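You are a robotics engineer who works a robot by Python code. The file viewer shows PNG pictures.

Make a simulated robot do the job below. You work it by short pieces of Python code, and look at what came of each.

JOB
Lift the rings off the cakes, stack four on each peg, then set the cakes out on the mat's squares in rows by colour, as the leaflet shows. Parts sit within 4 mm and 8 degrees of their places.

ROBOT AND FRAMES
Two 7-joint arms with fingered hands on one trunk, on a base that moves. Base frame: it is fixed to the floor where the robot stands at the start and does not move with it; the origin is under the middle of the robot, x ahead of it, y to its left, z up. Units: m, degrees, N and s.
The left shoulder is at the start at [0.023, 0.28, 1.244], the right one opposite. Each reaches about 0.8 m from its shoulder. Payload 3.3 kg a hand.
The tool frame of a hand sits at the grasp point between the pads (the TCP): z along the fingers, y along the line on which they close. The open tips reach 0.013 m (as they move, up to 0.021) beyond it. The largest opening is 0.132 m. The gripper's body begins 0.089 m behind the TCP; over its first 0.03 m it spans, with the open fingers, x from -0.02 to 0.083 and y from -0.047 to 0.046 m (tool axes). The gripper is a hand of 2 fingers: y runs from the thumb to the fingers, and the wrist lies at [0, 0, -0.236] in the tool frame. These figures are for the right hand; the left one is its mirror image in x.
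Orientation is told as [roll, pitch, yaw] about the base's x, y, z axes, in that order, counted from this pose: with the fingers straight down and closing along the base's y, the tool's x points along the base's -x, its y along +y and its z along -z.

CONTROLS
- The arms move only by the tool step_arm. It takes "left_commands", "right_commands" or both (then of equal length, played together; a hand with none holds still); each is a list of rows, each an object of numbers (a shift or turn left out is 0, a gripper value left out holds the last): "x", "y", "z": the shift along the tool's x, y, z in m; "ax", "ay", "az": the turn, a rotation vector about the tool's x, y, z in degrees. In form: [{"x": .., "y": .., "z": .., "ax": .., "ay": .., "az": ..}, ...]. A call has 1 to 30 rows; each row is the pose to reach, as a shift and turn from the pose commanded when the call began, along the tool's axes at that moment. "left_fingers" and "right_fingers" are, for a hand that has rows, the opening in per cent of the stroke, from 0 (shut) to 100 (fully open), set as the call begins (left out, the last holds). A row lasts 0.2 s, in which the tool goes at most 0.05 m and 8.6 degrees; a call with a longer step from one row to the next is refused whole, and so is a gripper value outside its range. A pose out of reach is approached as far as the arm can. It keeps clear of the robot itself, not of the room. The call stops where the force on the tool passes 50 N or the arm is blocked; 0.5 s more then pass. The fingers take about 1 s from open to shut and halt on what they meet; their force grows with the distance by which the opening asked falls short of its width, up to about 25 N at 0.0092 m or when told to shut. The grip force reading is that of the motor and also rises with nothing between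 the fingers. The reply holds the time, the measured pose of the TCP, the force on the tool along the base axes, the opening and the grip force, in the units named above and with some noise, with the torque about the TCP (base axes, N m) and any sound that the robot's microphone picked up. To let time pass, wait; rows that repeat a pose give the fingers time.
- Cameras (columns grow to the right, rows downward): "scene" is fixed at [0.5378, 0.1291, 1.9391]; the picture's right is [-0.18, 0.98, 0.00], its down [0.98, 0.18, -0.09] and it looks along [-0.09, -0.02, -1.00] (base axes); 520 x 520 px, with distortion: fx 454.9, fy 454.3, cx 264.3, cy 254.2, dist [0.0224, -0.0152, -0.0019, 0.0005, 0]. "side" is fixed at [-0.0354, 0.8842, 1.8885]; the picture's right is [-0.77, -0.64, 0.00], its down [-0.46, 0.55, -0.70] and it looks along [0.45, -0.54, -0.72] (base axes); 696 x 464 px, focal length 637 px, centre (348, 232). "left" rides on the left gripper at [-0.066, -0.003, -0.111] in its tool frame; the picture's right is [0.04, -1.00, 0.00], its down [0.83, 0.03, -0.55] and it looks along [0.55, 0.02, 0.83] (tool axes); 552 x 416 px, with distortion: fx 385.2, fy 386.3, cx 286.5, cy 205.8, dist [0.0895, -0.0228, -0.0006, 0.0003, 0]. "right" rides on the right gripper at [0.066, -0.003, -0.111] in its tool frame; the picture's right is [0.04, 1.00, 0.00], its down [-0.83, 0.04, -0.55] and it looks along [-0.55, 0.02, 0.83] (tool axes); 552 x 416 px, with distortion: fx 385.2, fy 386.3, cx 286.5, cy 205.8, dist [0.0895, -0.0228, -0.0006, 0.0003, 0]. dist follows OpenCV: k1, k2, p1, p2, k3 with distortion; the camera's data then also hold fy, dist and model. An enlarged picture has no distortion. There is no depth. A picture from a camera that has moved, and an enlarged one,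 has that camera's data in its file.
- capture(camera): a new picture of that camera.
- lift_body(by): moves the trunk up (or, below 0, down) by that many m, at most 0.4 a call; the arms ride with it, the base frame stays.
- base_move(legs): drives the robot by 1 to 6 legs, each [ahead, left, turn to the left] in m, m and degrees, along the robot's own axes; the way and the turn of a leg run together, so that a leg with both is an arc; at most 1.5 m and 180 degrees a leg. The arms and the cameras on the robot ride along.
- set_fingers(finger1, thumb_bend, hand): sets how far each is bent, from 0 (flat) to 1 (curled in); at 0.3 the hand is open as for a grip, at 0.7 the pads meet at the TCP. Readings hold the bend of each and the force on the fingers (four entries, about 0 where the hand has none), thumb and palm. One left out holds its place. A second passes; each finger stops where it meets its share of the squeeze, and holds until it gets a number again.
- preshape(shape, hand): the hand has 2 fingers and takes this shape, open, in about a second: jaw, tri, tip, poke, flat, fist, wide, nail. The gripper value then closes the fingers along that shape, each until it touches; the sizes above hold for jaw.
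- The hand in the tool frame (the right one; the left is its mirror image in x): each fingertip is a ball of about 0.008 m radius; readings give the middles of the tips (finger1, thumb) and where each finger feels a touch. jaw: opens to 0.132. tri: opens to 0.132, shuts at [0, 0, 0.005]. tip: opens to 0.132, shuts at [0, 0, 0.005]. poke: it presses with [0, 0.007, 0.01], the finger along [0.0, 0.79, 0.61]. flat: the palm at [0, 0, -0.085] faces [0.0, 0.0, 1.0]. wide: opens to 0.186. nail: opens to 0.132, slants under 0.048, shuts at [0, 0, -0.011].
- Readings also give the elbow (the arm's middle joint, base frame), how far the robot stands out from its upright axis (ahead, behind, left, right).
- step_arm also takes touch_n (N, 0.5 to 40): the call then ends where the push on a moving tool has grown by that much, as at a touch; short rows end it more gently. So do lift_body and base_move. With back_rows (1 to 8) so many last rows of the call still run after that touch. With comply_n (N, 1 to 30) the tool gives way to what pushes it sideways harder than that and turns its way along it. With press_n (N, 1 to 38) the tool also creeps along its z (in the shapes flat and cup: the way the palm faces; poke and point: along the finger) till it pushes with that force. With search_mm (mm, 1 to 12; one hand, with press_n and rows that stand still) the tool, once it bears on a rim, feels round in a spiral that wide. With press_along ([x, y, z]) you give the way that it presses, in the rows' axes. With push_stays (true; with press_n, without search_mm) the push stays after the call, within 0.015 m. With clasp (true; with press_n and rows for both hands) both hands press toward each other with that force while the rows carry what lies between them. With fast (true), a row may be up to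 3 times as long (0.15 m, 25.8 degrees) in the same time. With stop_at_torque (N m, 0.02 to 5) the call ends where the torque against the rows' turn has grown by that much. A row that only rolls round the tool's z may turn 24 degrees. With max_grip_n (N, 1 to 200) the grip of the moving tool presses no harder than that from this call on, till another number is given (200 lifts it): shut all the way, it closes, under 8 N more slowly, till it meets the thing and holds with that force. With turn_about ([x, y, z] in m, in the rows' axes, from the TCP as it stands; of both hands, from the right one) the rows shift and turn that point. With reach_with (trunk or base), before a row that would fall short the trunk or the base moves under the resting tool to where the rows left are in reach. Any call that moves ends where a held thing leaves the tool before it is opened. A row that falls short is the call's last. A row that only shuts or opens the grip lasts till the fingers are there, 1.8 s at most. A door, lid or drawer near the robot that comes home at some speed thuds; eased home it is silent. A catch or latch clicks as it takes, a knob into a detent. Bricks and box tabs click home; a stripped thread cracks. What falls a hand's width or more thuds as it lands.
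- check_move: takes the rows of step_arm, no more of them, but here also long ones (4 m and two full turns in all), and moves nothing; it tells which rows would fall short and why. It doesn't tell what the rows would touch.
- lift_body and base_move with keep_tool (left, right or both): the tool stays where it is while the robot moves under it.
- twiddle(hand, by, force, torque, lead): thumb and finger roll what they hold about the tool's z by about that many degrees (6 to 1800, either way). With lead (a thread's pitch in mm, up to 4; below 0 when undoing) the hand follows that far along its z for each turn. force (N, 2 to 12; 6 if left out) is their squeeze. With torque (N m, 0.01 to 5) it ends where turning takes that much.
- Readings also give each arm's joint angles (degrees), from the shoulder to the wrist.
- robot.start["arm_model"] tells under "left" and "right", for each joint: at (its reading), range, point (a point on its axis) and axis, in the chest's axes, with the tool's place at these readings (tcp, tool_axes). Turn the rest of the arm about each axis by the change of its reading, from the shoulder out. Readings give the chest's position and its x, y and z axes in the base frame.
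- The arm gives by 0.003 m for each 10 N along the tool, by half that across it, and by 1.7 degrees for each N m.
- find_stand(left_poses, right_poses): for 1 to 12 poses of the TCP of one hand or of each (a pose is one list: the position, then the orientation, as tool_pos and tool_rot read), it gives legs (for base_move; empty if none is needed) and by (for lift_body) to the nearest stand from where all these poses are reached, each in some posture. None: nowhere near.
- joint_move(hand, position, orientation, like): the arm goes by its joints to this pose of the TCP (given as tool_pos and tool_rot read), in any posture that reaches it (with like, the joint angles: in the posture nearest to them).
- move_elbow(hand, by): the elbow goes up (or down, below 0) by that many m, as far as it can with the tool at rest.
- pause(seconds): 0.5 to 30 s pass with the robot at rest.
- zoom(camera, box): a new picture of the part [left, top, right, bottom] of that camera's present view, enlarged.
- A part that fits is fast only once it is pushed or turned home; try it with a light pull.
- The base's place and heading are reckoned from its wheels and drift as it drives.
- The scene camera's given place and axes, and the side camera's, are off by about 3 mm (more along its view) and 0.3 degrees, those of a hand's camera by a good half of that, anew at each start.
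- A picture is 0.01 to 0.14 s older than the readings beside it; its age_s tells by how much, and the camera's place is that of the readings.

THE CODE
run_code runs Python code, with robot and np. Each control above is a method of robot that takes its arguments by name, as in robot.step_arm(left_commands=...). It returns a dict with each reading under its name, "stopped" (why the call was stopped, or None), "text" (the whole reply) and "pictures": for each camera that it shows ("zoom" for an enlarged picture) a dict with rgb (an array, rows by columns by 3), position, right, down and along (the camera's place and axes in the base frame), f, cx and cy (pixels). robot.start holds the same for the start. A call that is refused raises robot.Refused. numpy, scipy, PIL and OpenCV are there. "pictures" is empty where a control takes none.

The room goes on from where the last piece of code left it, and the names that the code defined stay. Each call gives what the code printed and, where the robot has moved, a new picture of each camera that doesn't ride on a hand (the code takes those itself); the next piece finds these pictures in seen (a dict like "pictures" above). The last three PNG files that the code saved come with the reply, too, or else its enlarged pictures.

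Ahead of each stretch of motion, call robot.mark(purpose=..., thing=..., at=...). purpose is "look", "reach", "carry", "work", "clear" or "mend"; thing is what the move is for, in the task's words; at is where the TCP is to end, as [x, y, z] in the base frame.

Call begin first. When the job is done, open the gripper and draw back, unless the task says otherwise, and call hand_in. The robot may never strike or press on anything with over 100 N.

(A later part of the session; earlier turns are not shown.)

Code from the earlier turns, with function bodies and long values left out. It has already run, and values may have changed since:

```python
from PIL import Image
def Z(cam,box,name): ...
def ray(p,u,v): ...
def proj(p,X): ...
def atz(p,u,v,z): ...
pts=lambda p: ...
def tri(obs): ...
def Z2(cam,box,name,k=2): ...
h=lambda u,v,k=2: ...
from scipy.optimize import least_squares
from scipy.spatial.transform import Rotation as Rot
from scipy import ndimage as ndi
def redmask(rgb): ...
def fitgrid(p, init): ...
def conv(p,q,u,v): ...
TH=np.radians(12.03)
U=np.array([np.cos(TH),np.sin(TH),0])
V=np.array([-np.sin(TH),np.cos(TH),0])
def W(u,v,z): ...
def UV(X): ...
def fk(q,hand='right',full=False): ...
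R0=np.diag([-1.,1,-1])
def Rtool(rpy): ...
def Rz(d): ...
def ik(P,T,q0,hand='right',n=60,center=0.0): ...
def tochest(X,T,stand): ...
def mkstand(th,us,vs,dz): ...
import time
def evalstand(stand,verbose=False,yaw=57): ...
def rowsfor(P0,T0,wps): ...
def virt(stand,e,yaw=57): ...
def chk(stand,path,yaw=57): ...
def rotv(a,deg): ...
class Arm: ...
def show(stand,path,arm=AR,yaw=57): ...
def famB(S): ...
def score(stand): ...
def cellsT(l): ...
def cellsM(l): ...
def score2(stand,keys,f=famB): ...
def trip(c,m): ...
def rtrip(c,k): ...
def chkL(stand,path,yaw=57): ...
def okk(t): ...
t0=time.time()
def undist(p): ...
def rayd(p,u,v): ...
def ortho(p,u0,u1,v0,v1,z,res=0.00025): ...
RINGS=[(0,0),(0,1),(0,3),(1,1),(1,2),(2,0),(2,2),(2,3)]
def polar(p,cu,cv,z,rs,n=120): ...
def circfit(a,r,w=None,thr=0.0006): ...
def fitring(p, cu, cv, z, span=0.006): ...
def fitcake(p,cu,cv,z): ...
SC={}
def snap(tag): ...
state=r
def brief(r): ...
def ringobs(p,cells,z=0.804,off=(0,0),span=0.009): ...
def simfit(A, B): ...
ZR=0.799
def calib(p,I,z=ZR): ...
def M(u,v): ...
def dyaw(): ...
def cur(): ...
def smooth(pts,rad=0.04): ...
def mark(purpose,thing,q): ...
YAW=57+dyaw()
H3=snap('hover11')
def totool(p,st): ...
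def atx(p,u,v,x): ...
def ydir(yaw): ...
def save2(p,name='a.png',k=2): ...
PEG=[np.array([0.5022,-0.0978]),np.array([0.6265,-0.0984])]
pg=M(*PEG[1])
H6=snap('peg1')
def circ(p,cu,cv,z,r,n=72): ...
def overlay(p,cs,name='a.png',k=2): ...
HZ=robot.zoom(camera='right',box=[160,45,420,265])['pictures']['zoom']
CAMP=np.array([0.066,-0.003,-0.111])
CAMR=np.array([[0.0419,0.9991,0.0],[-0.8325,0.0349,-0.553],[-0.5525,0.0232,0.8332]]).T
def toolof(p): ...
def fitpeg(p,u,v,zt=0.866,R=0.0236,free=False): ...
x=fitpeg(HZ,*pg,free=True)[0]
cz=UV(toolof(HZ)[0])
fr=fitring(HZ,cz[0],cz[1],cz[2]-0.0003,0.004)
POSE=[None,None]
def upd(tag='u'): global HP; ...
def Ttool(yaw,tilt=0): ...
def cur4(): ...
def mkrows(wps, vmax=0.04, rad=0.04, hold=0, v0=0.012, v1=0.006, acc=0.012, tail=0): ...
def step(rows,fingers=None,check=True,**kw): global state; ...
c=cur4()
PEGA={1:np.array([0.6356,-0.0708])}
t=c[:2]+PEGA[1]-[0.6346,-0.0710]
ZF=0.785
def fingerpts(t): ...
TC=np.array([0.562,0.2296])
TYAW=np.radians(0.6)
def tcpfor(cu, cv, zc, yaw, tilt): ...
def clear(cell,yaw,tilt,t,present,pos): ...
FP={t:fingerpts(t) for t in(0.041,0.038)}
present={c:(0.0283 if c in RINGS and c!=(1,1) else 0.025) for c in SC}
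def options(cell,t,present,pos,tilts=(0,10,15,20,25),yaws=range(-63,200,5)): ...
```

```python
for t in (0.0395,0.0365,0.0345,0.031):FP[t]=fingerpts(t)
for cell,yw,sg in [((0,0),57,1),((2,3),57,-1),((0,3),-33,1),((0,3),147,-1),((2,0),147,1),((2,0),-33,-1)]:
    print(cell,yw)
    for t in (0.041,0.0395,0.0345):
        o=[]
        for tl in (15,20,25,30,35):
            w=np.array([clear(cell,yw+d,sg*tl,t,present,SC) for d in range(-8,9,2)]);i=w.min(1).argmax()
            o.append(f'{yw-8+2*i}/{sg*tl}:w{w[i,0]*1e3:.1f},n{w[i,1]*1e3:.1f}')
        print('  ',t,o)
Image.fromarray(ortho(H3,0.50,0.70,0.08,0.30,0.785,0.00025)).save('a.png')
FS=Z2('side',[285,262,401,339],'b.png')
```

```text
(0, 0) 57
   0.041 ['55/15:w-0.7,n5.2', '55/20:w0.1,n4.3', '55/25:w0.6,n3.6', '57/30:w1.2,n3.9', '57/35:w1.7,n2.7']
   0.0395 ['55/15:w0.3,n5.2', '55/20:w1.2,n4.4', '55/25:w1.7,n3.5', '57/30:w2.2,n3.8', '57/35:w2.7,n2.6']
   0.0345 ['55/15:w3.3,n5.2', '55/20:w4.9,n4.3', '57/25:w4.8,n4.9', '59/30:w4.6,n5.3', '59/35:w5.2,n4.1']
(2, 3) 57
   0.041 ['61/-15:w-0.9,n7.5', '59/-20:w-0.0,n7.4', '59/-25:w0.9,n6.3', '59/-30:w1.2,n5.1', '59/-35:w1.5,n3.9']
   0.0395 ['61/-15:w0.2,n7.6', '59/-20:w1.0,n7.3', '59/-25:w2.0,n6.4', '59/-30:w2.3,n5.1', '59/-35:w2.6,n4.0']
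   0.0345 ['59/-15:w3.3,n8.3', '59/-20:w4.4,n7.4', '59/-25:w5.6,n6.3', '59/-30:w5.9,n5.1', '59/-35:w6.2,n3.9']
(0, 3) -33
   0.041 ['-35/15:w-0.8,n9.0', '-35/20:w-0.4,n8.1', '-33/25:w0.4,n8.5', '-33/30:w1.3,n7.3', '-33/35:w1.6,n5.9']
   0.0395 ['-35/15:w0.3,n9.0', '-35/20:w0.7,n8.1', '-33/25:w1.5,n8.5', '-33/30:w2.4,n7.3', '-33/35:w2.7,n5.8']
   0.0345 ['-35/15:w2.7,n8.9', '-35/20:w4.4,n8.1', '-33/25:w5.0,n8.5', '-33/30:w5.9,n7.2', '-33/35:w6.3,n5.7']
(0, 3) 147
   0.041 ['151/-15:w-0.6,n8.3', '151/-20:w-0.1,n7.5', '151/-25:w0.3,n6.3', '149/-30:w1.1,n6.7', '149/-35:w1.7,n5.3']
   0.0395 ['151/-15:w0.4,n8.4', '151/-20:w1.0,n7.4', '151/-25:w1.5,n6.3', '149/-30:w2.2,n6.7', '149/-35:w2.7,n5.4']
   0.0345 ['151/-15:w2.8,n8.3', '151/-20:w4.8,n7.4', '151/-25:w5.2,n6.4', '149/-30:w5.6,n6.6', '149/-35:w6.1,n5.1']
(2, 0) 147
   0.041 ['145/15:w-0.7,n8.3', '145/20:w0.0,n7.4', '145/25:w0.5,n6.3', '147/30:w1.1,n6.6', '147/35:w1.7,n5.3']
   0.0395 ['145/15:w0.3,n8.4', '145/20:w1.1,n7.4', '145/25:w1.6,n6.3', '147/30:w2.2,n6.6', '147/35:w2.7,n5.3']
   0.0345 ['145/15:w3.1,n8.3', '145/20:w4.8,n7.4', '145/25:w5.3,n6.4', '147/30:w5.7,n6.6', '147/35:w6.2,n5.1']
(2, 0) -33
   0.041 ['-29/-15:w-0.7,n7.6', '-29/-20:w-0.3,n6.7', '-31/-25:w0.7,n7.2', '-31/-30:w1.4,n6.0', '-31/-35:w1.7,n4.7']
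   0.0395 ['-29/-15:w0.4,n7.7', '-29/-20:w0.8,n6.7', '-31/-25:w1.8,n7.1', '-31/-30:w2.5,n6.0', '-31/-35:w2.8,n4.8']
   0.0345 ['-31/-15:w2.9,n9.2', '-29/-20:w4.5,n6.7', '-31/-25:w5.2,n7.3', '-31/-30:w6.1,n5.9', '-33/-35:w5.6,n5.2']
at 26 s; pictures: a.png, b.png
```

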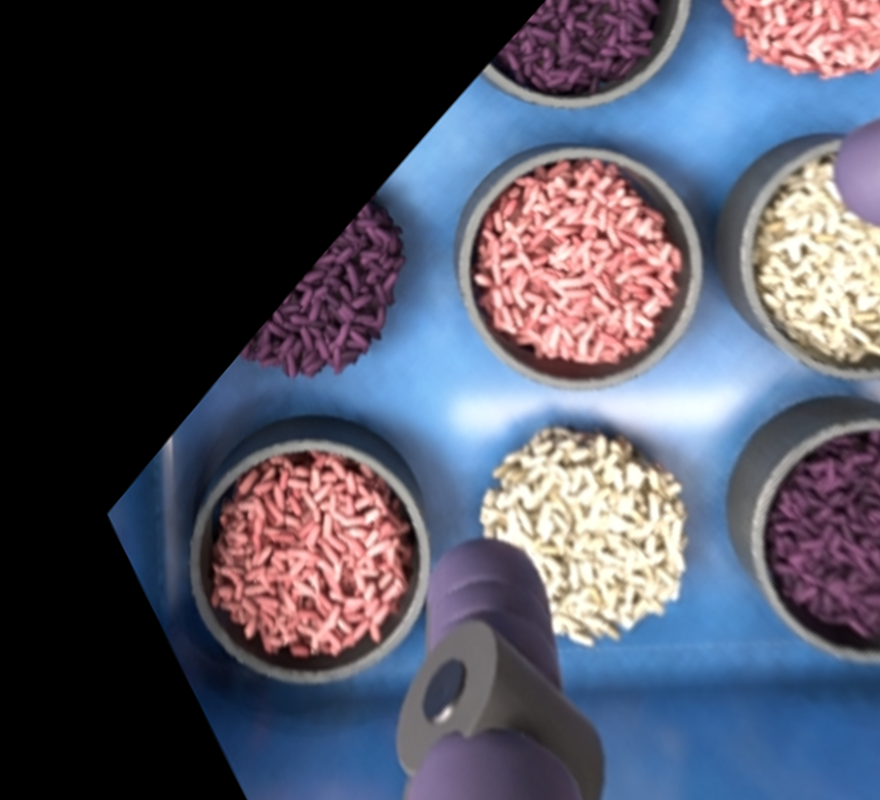

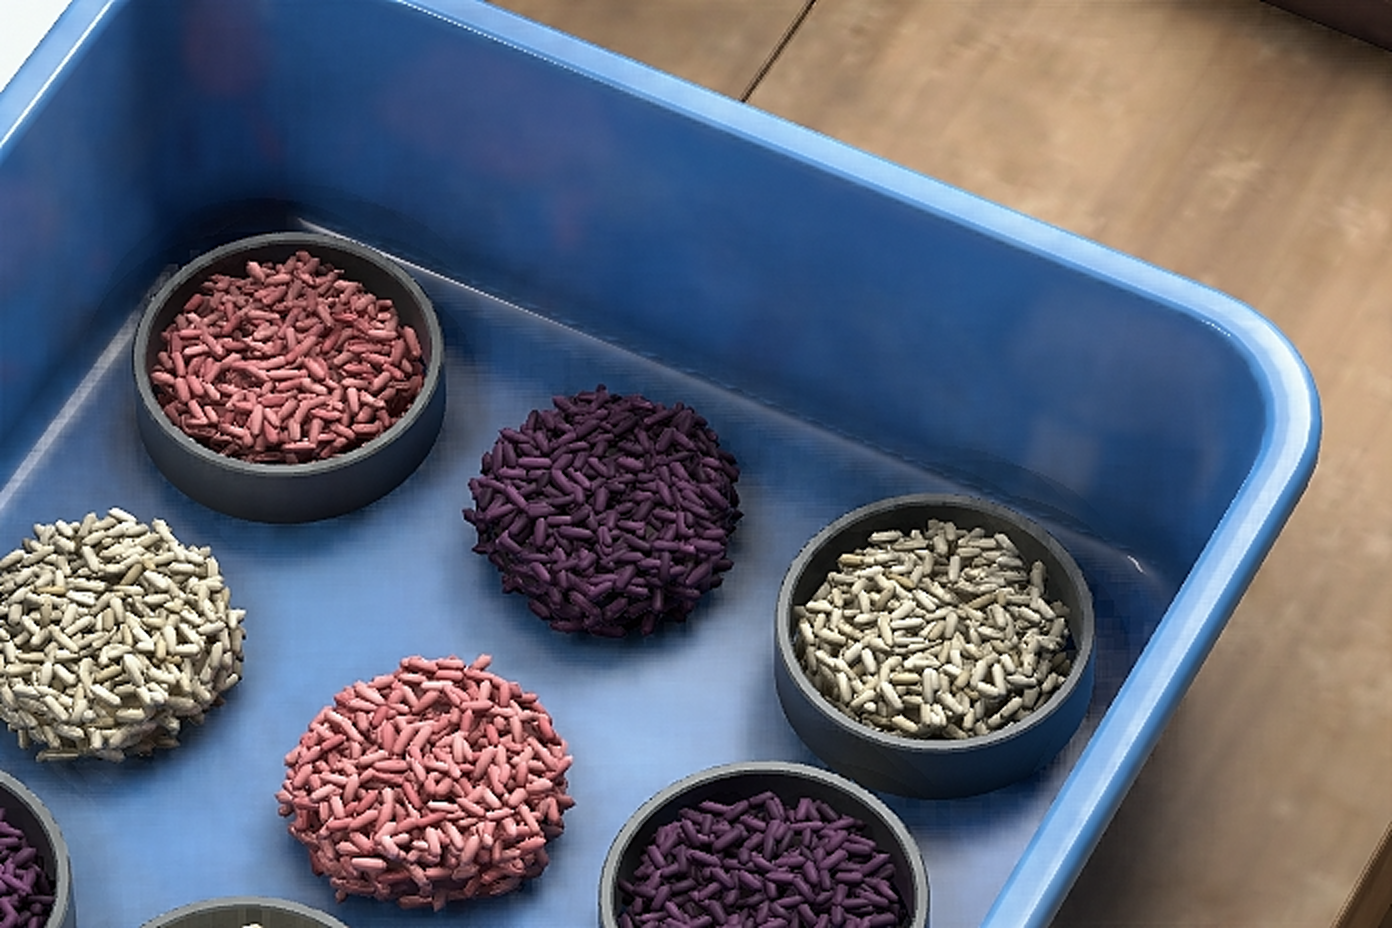

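```python
NAME={(0,0):'cream',(0,1):'purple',(0,2):'pink',(0,3):'purple',(1,0):'purple',(1,1):'pink',(1,2):'cream',(1,3):'cream',(2,0):'pink',(2,1):'cream',(2,2):'purple',(2,3):'pink'}
BIAS=np.array([-0.0012,0.0009])  # where a well-centred thing shows in the tool's x,y by the hand camera
def xdir(yaw):
    a=np.radians(yaw+180)-TH;return np.array([np.cos(a),np.sin(a)])
def aim(uv,zc,yaw,tilt,dx=0):
    c=np.array(uv[:2])-(BIAS[0]+dx)*xdir(yaw)-BIAS[1]*ydir(yaw)
    return np.r_[tcpfor(c[0],c[1],zc,yaw,tilt),yaw,tilt]
def tips(): return UV(POSE[0]+0.0052*POSE[1][:,2])
def release_and_reach(cell,yaw,tilt,opening,what,zup=0.893,hover=0.84,thing0='ring on the peg'):
    yaw=yaw+dyaw();c=cur4();g=aim(M(*SC[cell][:2]),hover,yaw,tilt)
    mark('clear',thing0,(c[0],c[1],zup))
    step([dict(x=0.,y=0.,z=0.)],fingers=opening,check=False)
    c=cur4();mark('reach',what,g)
    step(mkrows([np.r_[c[:2],zup,c[3:]],np.r_[g[:2],0.885,g[3:]],g],v0=0.008,rad=[0.018,0.025]))
    return yaw,tilt
def see_ring(cell):
    f=fitring(HP,*M(*SC[cell][:2]),ZR,0.005);print('ring seen',f,'off map',f[:2]-M(*SC[cell][:2]));return f
G=release_and_reach((1,2),57,0,50,'ring on the cream cake in the middle of the tray')
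f=see_ring((1,2));overlay(HP,[(f[0],f[1],ZR,f[2])])
FS=Z2('side',[305,175,421,252],'b.png')
```

```text
t 27.3 stop: - | cam [ 0.6366 -0.073   0.81   58.3736  0.2852] read [ 0.6375 -0.074   0.8114] F [0.1, -0.2, 0.4] gap 0.066 ff 0.0 0.0 tipsy 0.0413 -0.0419 q [ 34 121 -65  92 -58  26  -6]
t 31.0 stop: - | cam [ 0.556   0.2844  0.8484 58.9278 -0.4171] read [0.5577 0.2834 0.8495] F [0.8, -0.7, 0.2] gap 0.066 ff 0.0 0.1 tipsy 0.0413 -0.0419 q [-31 134  22 110 -57  25  59]
ring seen [0.5605 0.2875 0.0271 1.     0.0001] off map [-0.0007  0.0004]
at 31 s; pictures: scene, side, a.png, b.png
```

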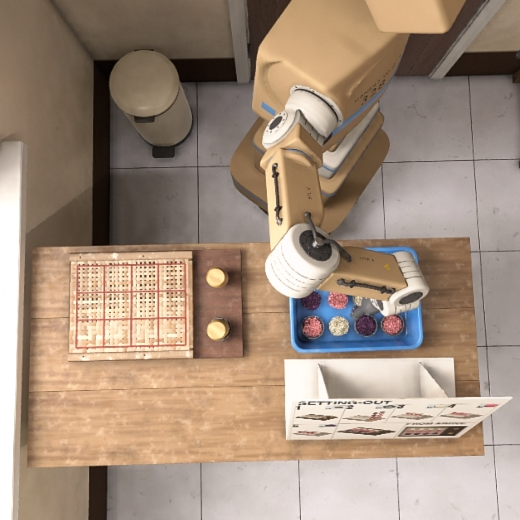

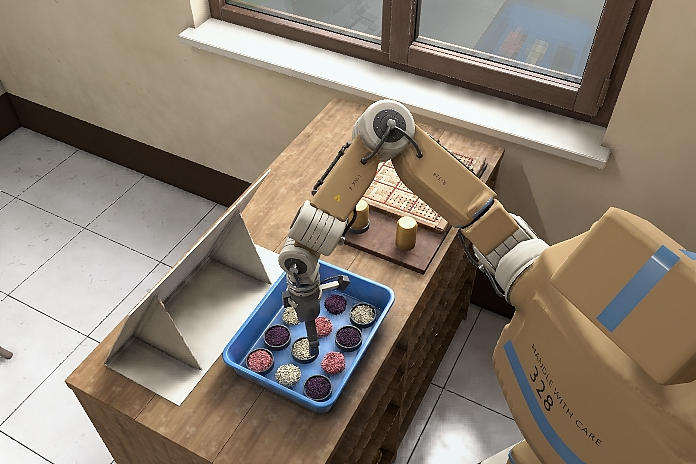

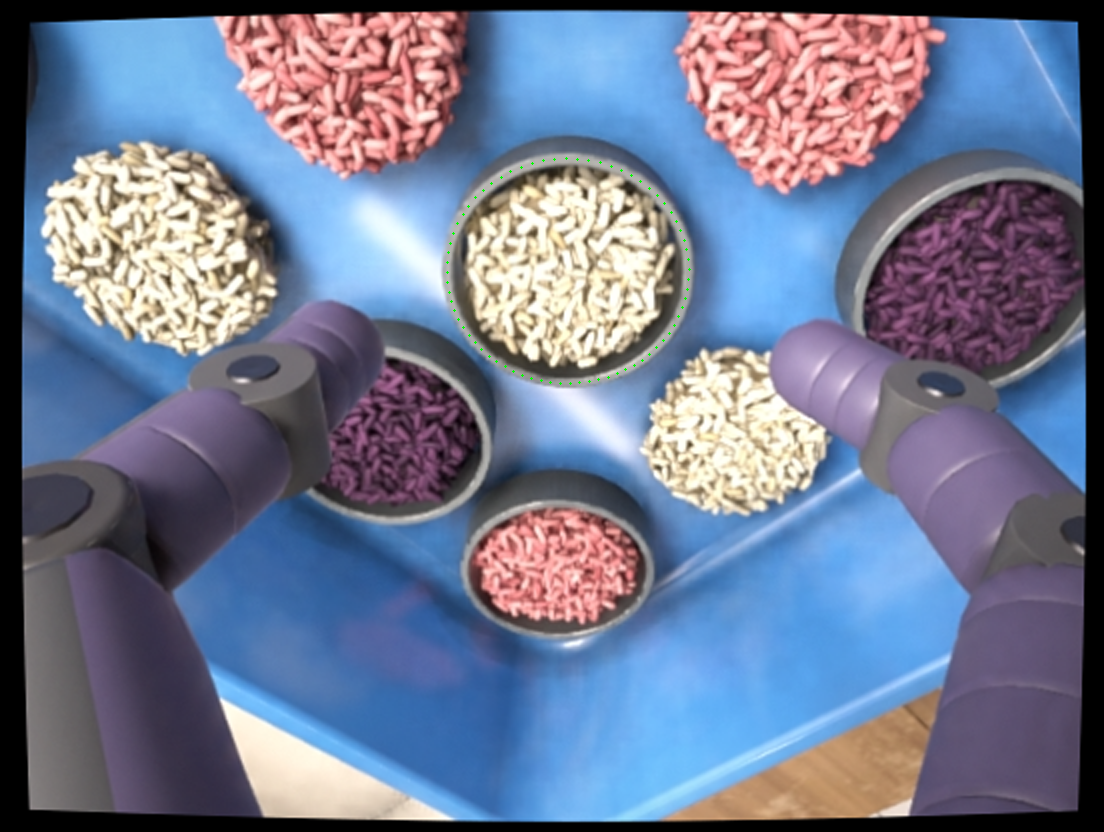

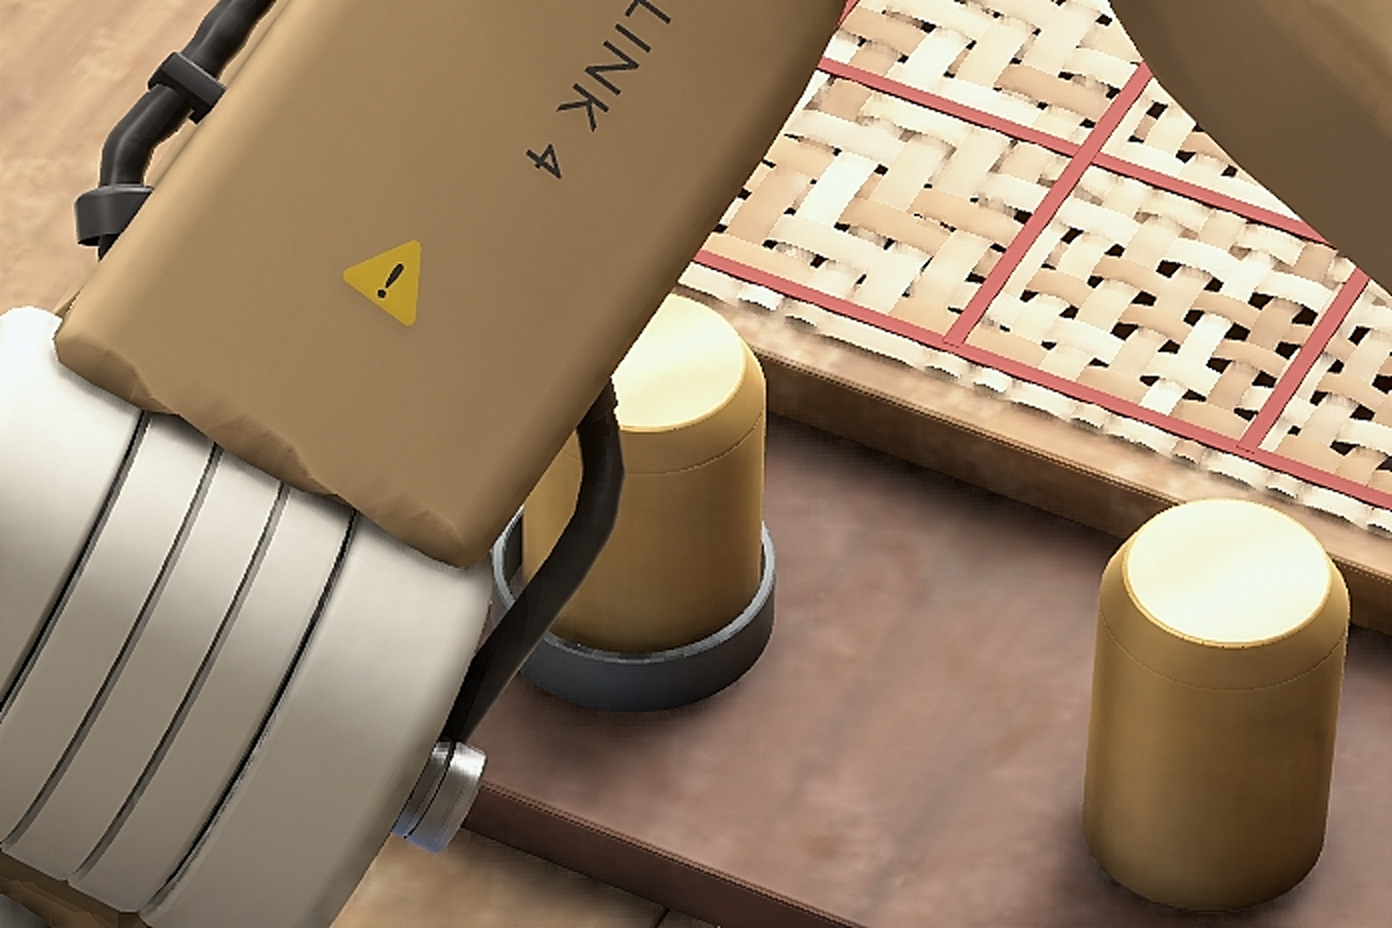

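```python
def cmdpose():
    o={}
    for ax in 'xy':
        for s in (1,-1):
            r=robot.check_move(right_commands=[{ax:s*2.0}])
            o[ax,s]=np.mean(r['right fingertips at the last pose, as now bent (base frame)'],0)
    x=o['x',1]-o['x',-1];y=o['y',1]-o['y',-1];x/=np.linalg.norm(x);y/=np.linalg.norm(y)
    T=Rot.from_matrix(np.stack([x,y,np.cross(x,y)],1)).as_matrix()
    return np.mean(list(o.values()),0)-T@np.mean(state['right_fingertips'],0),T
t0=time.time();CMD=list(cmdpose());print(time.time()-t0)
def as5(P,T):
    e=Rot.from_matrix(T@R0.T).as_euler('xyz',degrees=True);return np.r_[UV(P),e[2],e[1],e[0]]
print('cmd',as5(*CMD));print('cam',as5(*POSE));print('aim',aim(M(*SC[1,2][:2]),0.84,*G))
```

```text
Traceback (most recent call last):
  File "code41", line 10, in <module>
    t0=time.time();CMD=list(cmdpose());print(time.time()-t0)
                            ~~~~~~~^^
  File "code41", line 5, in cmdpose
    r=robot.check_move(right_commands=[{ax:s*2.0}])
Refused: 2.0 is not a number from -1.5 to 1.5
at 31 s; pictures: none, as the robot has not moved
```

```python
def cmdpose():
    o={}
    for ax in 'xy':
        for s in (1,-1):
            r=robot.check_move(right_commands=[{ax:s*1.4}])
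            o[ax,s]=np.mean(r['right fingertips at the last pose, as now bent (base frame)'],0)
    x=o['x',1]-o['x',-1];y=o['y',1]-o['y',-1];print('len',np.linalg.norm(x),np.linalg.norm(y));x/=np.linalg.norm(x);y/=np.linalg.norm(y)
    T=Rot.from_matrix(np.stack([x,y,np.cross(x,y)],1)).as_matrix()
    return np.mean(list(o.values()),0)-T@np.mean(state['right_fingertips'],0),T
t0=time.time();CMD=list(cmdpose());print(time.time()-t0)
def as5(P,T):
    e=Rot.from_matrix(T@R0.T).as_euler('xyz',degrees=True);return np.r_[UV(P),e[2],e[1],e[0]]
print('cmd',as5(*CMD));upd();print('cam',as5(*POSE));print('aim',aim(M(*SC[1,2][:2]),0.84,*G))
```

```text
len 2.799643548739732 2.799574967740639
3.913870096206665
cmd [ 0.5588  0.2844  0.8489 58.8529 -0.4502  0.2047]
cam [ 0.556   0.2844  0.8484 58.9278 -0.4171  0.2005]
aim [ 0.561   0.2856  0.8452 58.57    0.    ]
at 31 s; pictures: scene, side
```

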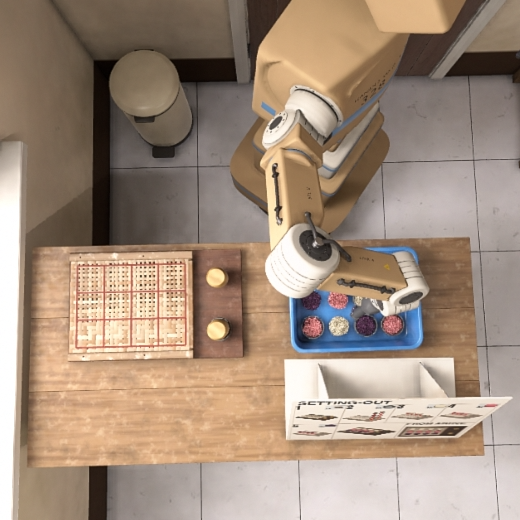

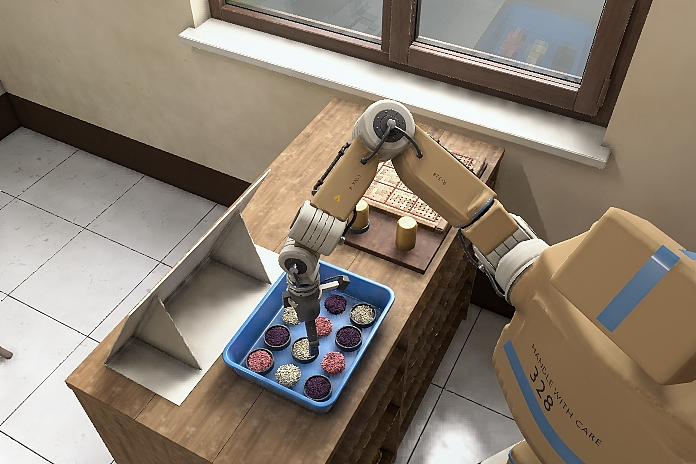

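```python
def cmdpose():
    o={}
    for ax in 'xy':
        for s in (1,-1):
            r=robot.check_move(right_commands=[{ax:s*1.4}])
            o[ax,s]=np.mean(r['right fingertips at the last pose, as now bent (base frame)'],0)
    x=o['x',1]-o['x',-1];y=o['y',1]-o['y',-1];x/=np.linalg.norm(x);y/=np.linalg.norm(y)
    T=Rot.from_matrix(np.stack([x,y,np.cross(x,y)],1)).as_matrix()
    return np.mean(list(o.values()),0)-T@np.mean(state['right_fingertips'],0),T
def cmd5(): return as5(*CMD)[:5]
def cam5(): return as5(*POSE)[:5]
def mkrows(wps,vmax=0.04,rad=0.04,hold=0,v0=0.012,v1=0.006,acc=0.012,tail=0):
    wps=[np.r_[w,0] if len(w)==4 else np.array(w,float) for w in wps]
    pts=smooth([cmd5()]+wps,rad)
    d=np.diff(pts,axis=0);seg=np.maximum(np.linalg.norm(d[:,:3],axis=1),np.linalg.norm(d[:,3:],axis=1)*vmax/8.0)+1e-9
    s=np.r_[0,np.cumsum(seg)];L=s[-1]
    for n in range(1,31-hold-tail):
        v=np.minimum(np.minimum(v0+acc*np.arange(n),v1+acc*np.arange(n)[::-1]),vmax)
        if v.sum()>=L:break
    ss=np.cumsum(v)/v.sum()*L
    Q=np.stack([np.interp(ss,s,pts[:,i]) for i in range(5)],1)
    rows=rowsfor(CMD[0],CMD[1],[(W(*q[:3]),Ttool(q[3],q[4])) for q in Q])
    return [dict(x=0.,y=0.,z=0.)]*hold+rows+[rows[-1]]*tail
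def step(rows,fingers=None,check=True,**kw):
    global state
    if check:
        t=robot.check_move(right_commands=rows)['text']
        if not t.startswith('every'): raise RuntimeError(t)
    if fingers is not None: kw['right_fingers']=float(fingers)
    r=state=robot.step_arm(right_commands=rows,**kw);upd()
    if r['stopped']: CMD[:]=cmdpose()
    else:
        l=rows[-1];g=lambda k:l.get(k,0.)
        CMD[0]=CMD[0]+CMD[1]@np.array([g('x'),g('y'),g('z')]);CMD[1]=CMD[1]@Rot.from_rotvec(np.radians([g('ax'),g('ay'),g('az')])).as_matrix()
    print('t',r['time_s'],'stop:',(r['stopped'] or '-')[:70],'| cmd',cmd5().round(4),'cam-cmd',((cam5()-cmd5())*[1e3,1e3,1e3,1,1]).round(1),'read-cmd',((UV(np.array(r['right_tool_pos']))-cmd5()[:3])*1e3).round(1),'F',r['right_contact_force'],'gap',r['right_finger_gap'],'ff',r['right_finger forces'][0],r['right_finger forces'][4],'tipsy',r['right_fingertips'][0][1],r['right_fingertips'][1][1],'q',np.round(r['right_joint angles']).astype(int))
    for k in r:
        if 'sound' in k or 'heard' in k or 'mic' in k: print(k,r[k])
    return r
OFF=np.array([0.0015,-0.0008,0,0,0])  # usual commanded minus camera-derived pose
def off(): return np.r_[(cmd5()-cam5())[:2],0,0,0]
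ZG=0.7944
def descend_grip(uv,G,what,force=5,dx=0):
    o=0.5*off()+0.5*OFF;g=aim(uv,ZG,*G,dx)+o;c=cmd5()
    mark('reach',what,g)
    r=step(mkrows([np.r_[g[:2],c[2]-0.015,g[3:]],g],vmax=0.005,v0=0.005,v1=0.003,rad=0.008),touch_n=3)
    return g
def close(force=5):
    return step([dict(x=0.,y=0.,z=0.)],fingers=0,max_grip_n=force,check=False)
def intool(uv):
    d=np.array(uv[:2])-tips()[:2];y=cam5()[3];return np.array([d@xdir(y),d@ydir(y)])
g=descend_grip(f,G,'ring on the cream cake in the middle of the tray')
f=see_ring((1,2));print('in tool',intool(f),'want',BIAS)
save2(HP)
```

```text
t 33.6 stop: - | cmd [ 0.5625  0.2856  0.7996 58.57    0.    ] cam-cmd [-1.2  0.9  0.2 -0.2  0.1] read-cmd [ 0.1 -0.   1.2] F [-0.8, -0.8, 0.4] gap 0.066 ff 0.0 0.1 tipsy 0.0413 -0.0419 q [-40 134  22 108 -52  19  59]
ring seen [0.5608 0.2878 0.027  1.     0.0001] off map [-0.0003  0.0007]
in tool [-0.0006  0.0012] want [-0.0012  0.0009]
at 34 s; pictures: scene, side, a.png
```

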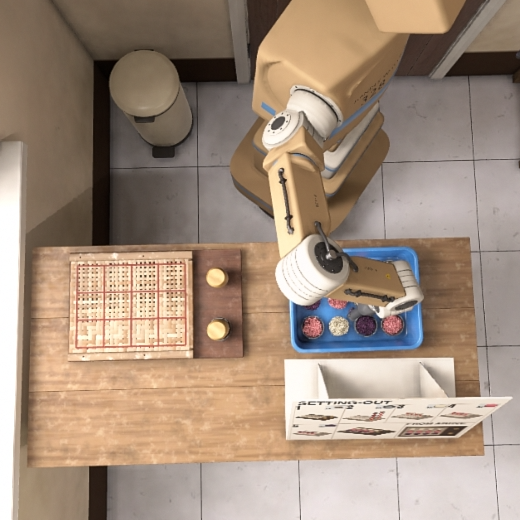

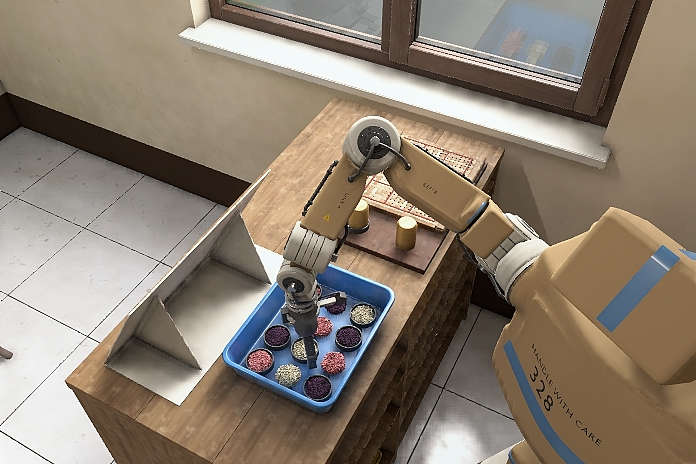

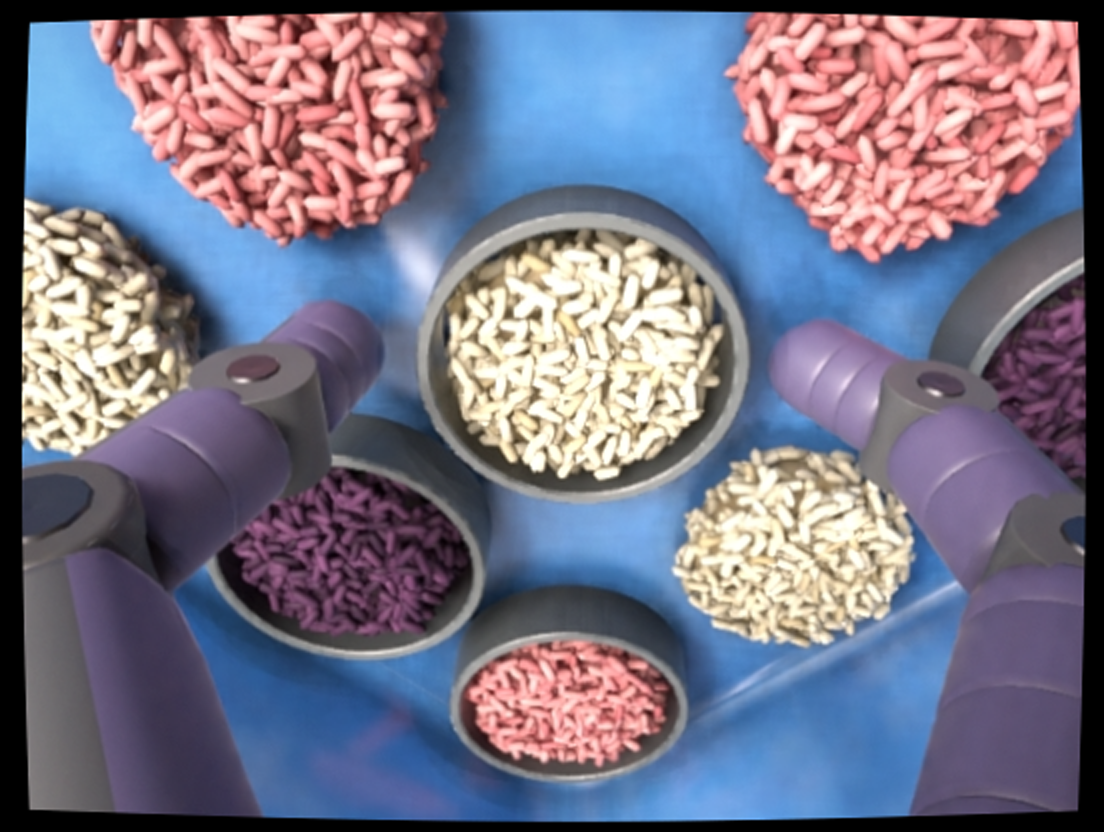

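```python
BIAS[1]=0.0004
HELD={}
def carry_ring(k,G2=None):
    # ring top relative to the tips' middle, as gripped
    HELD['dz']=ZR-tips()[2];c=cmd5();G2=G2 or (c[3],c[4])
    g=aim(M(*PEG[k]),0.887,*G2)+OFF
    mark('carry','ring to the %s peg'%['near','far'][k],g)
    step(mkrows([np.r_[c[:2],0.900,c[3:]],g],v0=0.004,acc=0.007,vmax=0.04,rad=0.03))
    return look_peg(k)
def look_peg(k):
    tp=tips();z=tp[2]+HELD['dz'];fr=fitring(HP,tp[0],tp[1],z,0.005)
    HZ=robot.zoom(camera='right',box=[130,5,450,330] if abs(cmd5()[4])>5 else [160,45,420,265])['pictures']['zoom']
    pg=M(*PEG[k])
    print('held ring',fr,'in tool',intool(fr),'peg map',pg,'delta',pg-fr[:2])
    overlay(HZ,[(*pg,0.865,0.0202),(*pg,0.857,0.024),(*pg,0.796,0.024),(fr[0],fr[1],z,0.027)])
    return fr
close()
fr=carry_ring(0)
```

```text
t 34.9 stop: - | cmd [ 0.5625  0.2856  0.7996 58.57    0.    ] cam-cmd [-1.5  0.7 -0.2 -0.2  0.1] read-cmd [-0.  -0.2  0.7] F [-0.6, 0.2, -0.4] gap 0.0521 ff 4.5 4.6 tipsy 0.0343 -0.0352 q [-40 134  22 108 -52  19  59]
t 39.0 stop: - | cmd [ 0.5122 -0.0775  0.8922 58.57    0.    ] cam-cmd [-1.2  0.2 -1.3 -0.1  0.1] read-cmd [-0.5  0.5 -0.2] F [-0.3, 0.2, -0.1] gap 0.0514 ff 4.5 4.6 tipsy 0.0343 -0.0341 q [ 52 146 -64 123 -69  28  -1]
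held ring [ 0.512  -0.0755  0.0269  0.975   0.0002] in tool [-0.002   0.0006] peg map [ 0.5113 -0.0756] delta [-0.0007 -0.0001]
at 39 s; pictures: scene, side, a.png
```

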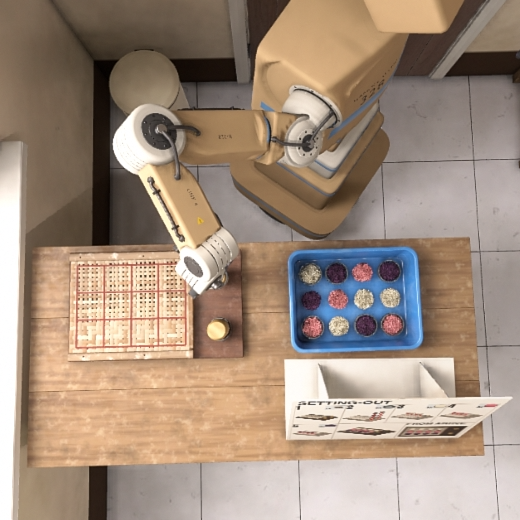

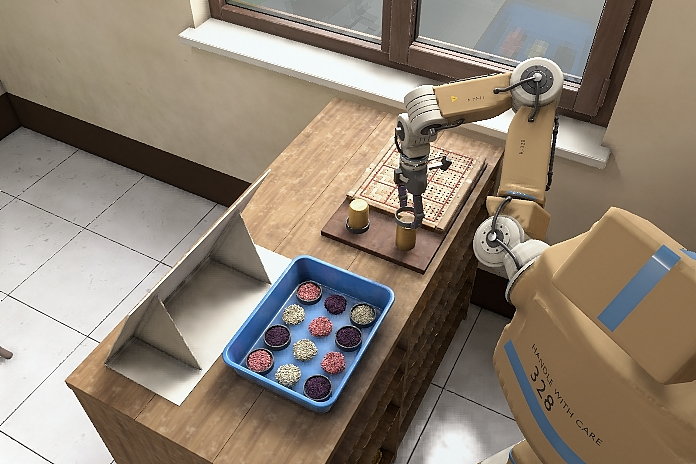

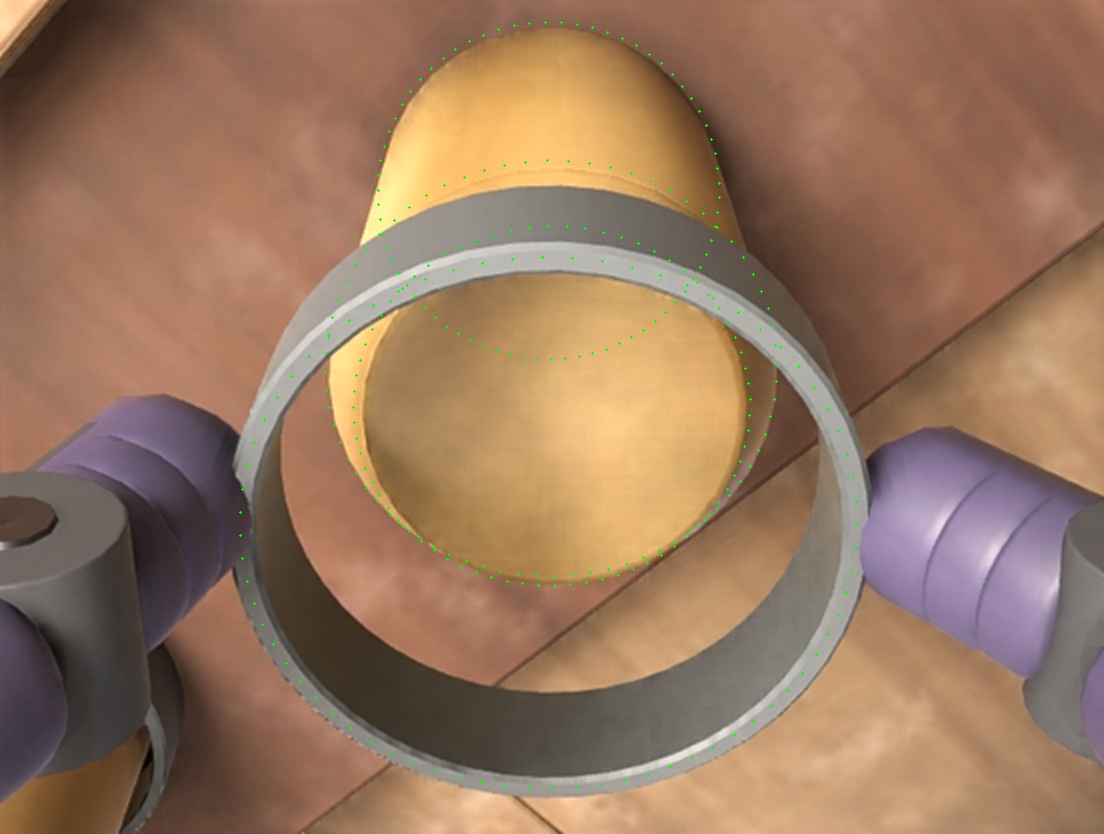

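```python
CNT=[0,1];HR=0.014
def lower_ring(k,fr):
    c=cmd5();t=c[:2]+M(*PEG[k])-fr[:2]
    ze=0.8108+HR*CNT[k]+(c[2]-0.8922-0.0*c[2])*0+ (-HELD['dz']+0.0047) -0.0052*(1-np.cos(np.radians(c[4])))
    mark('carry','ring down the %s peg'%['near','far'][k],(*t,ze))
    r=step(mkrows([np.r_[t,c[2]-0.008,c[3:]],np.r_[t,ze-0.004,c[3:]]],vmax=0.005,v0=0.005,v1=0.003,rad=0.005),touch_n=3)
    dz=cmd5()[2]-ze;print('seat error mm',round(dz*1e3,1))
    return r['stopped'] is not None and abs(dz)<0.003
ok=lower_ring(0,fr);save2(HP,'b.png')
if ok:
    CNT[0]+=1
    def release_and_reach(cell,yaw,tilt,opening,what,zup=0.895,hover=0.84,thing0='ring on the peg',dx=0):
        yaw=yaw+dyaw();c=cmd5();g=aim(M(*SC[cell][:2]),hover,yaw,tilt,dx)+OFF
        mark('clear',thing0,(c[0],c[1],zup))
        step([dict(x=0.,y=0.,z=0.)],fingers=opening,check=False)
        mark('reach',what,g)
        step(mkrows([np.r_[c[:2],zup,c[3:]],np.r_[g[:2],0.885,g[3:]],g],v0=0.008,rad=[0.018,0.025]))
        return yaw,tilt
    G=release_and_reach((2,2),52,-12,49,'ring on the purple cake in the far row')
    f=see_ring((2,2));print(intool(f));overlay(HP,[(f[0],f[1],ZR,f[2])])
```

```text
t 43.2 stop: stopped in row 18 (right hand): the force on the tool changed by as mu | cmd [ 0.5115 -0.0778  0.8121 58.5852  0.    ] cam-cmd [-0.7  0.8 -1.4 -0.3  0. ] read-cmd [-0.5  0.6  0.2] F [0.2, 0.5, -0.5] gap 0.0514 ff 5.0 4.9 tipsy 0.0343 -0.0341 q [ 58 138 -80 124 -62  13   1]
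seat error mm 1.4
t 44.2 stop: - | cmd [ 0.5115 -0.0778  0.8121 58.5852  0.    ] cam-cmd [-0.8  0.7 -1.2 -0.3  0.1] read-cmd [-0.5  0.5  0.3] F [0.0, 0.6, -0.7] gap 0.0645 ff 0.0 0.0 tipsy 0.0403 -0.0413 q [ 58 139 -80 124 -62  13   1]
t 47.8 stop: - | cmd [  0.627    0.287    0.8451  53.57   -12.    ] cam-cmd [-0.4  1.5 -0.9  0.2  0. ] read-cmd [0.9 1.3 0.1] F [-0.2, -1.1, -0.5] gap 0.0646 ff 0.0 0.0 tipsy 0.0403 -0.0413 q [-28 129  15 106 -51  15  56]
ring seen [0.6269 0.2901 0.0269 1.     0.0001] off map [-0.0001  0.0005]
[-0.0002  0.001 ]
at 48 s; pictures: scene, side, b.png, a.png
```

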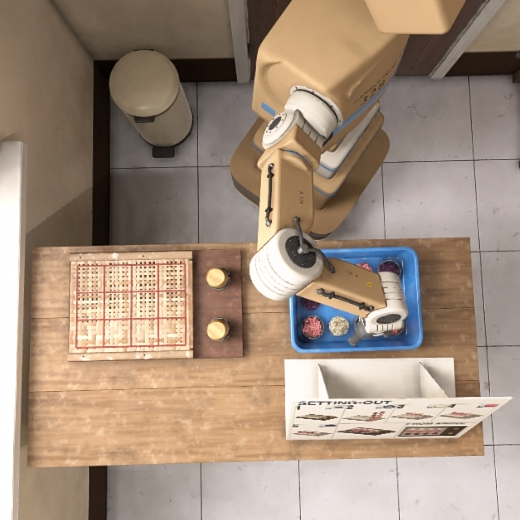

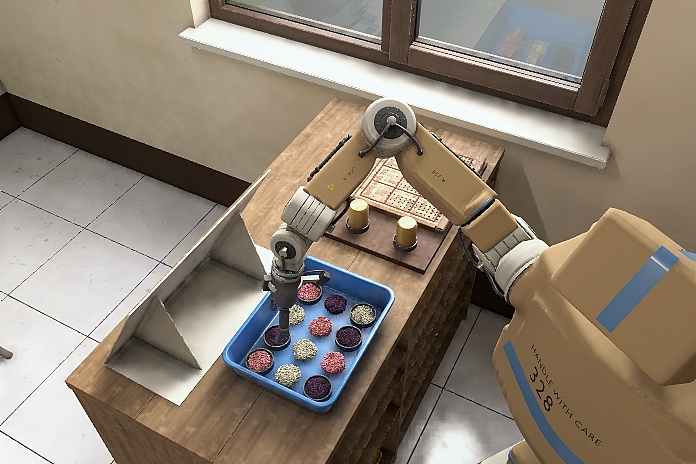

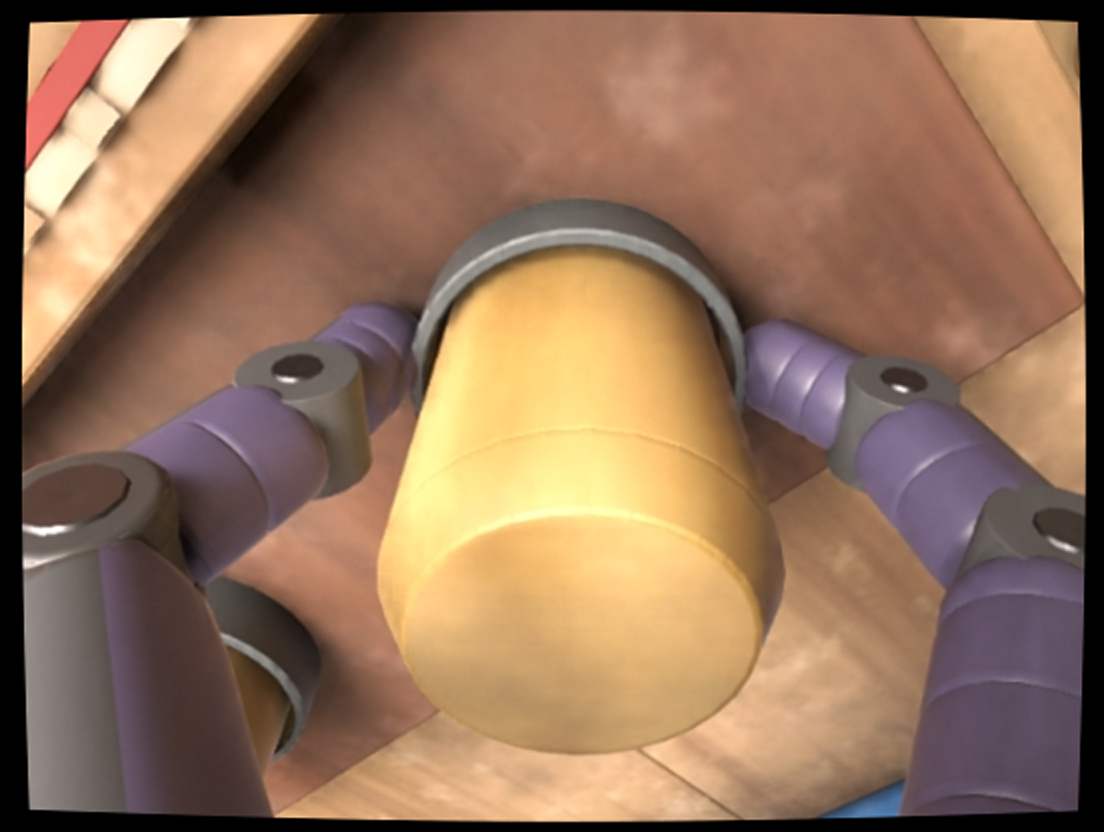

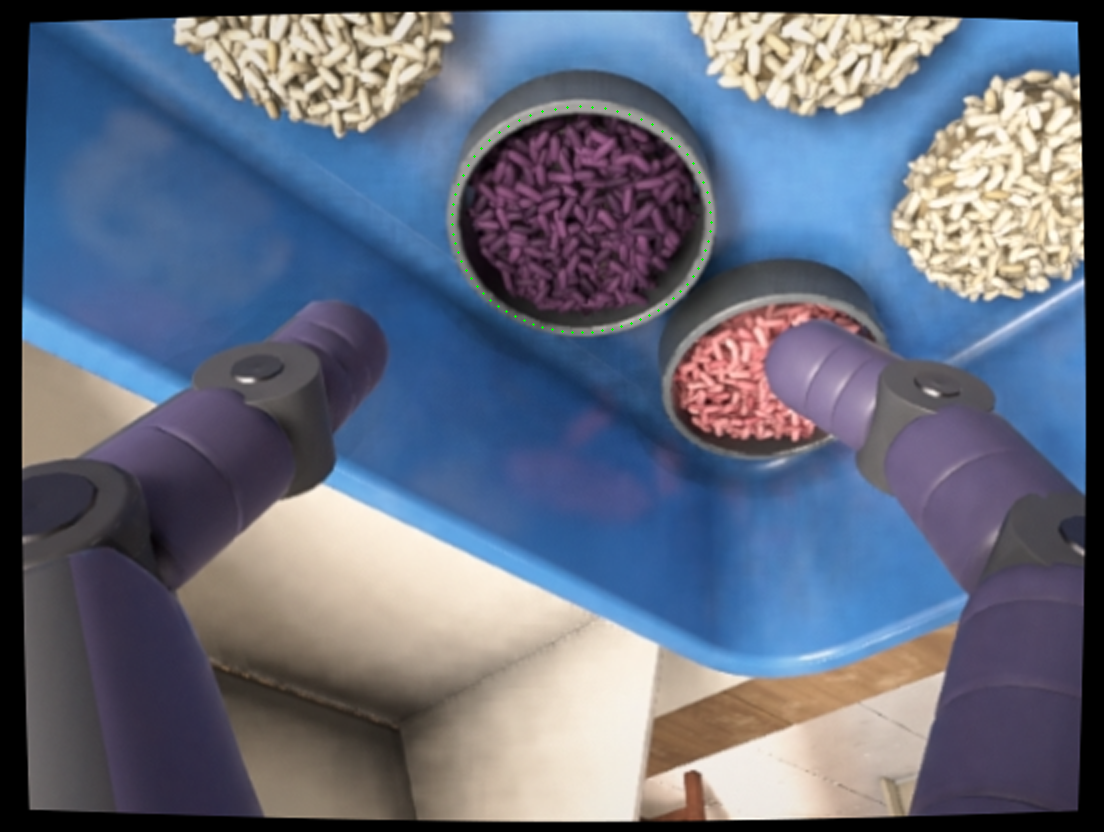

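```python
BIAS[0]=0.0
def pick_ring(cell,G,f,what,dx=0):
    descend_grip(f,G,what,dx=dx)
    f=see_ring(cell);e=intool(f)-BIAS;print('err in tool',e);save2(HP,'b.png')
    if state['stopped'] or abs(e[0]-dx)>0.002 or abs(e[1])>0.0025: print('CHECK');return False
    close()
    if not 0.048<state['right_finger_gap']<0.057: print('GAP');return False
    f=see_ring(cell);print('gripped in tool',intool(f));return True
if pick_ring((2,2),G,f,'ring on the purple cake in the far row'):
    fr=carry_ring(1)
```

```text
t 50.2 stop: - | cmd [  0.6273   0.2879   0.7995  53.57   -12.    ] cam-cmd [-0.2  0.  -1.3  0.2 -0.1] read-cmd [0.7 0.3 0. ] F [-0.5, -0.7, 0.0] gap 0.0646 ff 0.0 0.0 tipsy 0.0403 -0.0413 q [-36 128  16 106 -46   9  57]
ring seen [0.6266 0.2881 0.0266 1.     0.0001] off map [-0.0004 -0.0014]
err in tool [0.0014 0.0002]
t 51.4 stop: - | cmd [  0.6273   0.2879   0.7995  53.57   -12.    ] cam-cmd [-0.2 -0.1 -1.3  0.2 -0.1] read-cmd [0.6 0.2 0. ] F [1.0, 0.1, 1.1] gap 0.0521 ff 4.1 4.1 tipsy 0.0336 -0.0355 q [-36 128  16 106 -46   9  57]
ring seen [0.6271 0.2882 0.0266 0.9917 0.0002] off map [ 0.0001 -0.0013]
gripped in tool [0.0008 0.0003]
t 55.2 stop: - | cmd [  0.6369  -0.0746   0.8921  53.57   -12.    ] cam-cmd [ 0.1  0.5 -0.2  0.   0. ] read-cmd [ 0.9  0.4 -0.2] F [0.8, -0.4, 0.2] gap 0.052 ff 4.2 4.3 tipsy 0.0336 -0.0338 q [ 47 134 -65  96 -60  31  -5]
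held ring [ 0.6372 -0.0736  0.0266  0.9917  0.0002] in tool [0.0005 0.0001] peg map [ 0.6359 -0.0728] delta [-0.0014  0.0009]
at 55 s; pictures: scene, side, b.png, a.png
```

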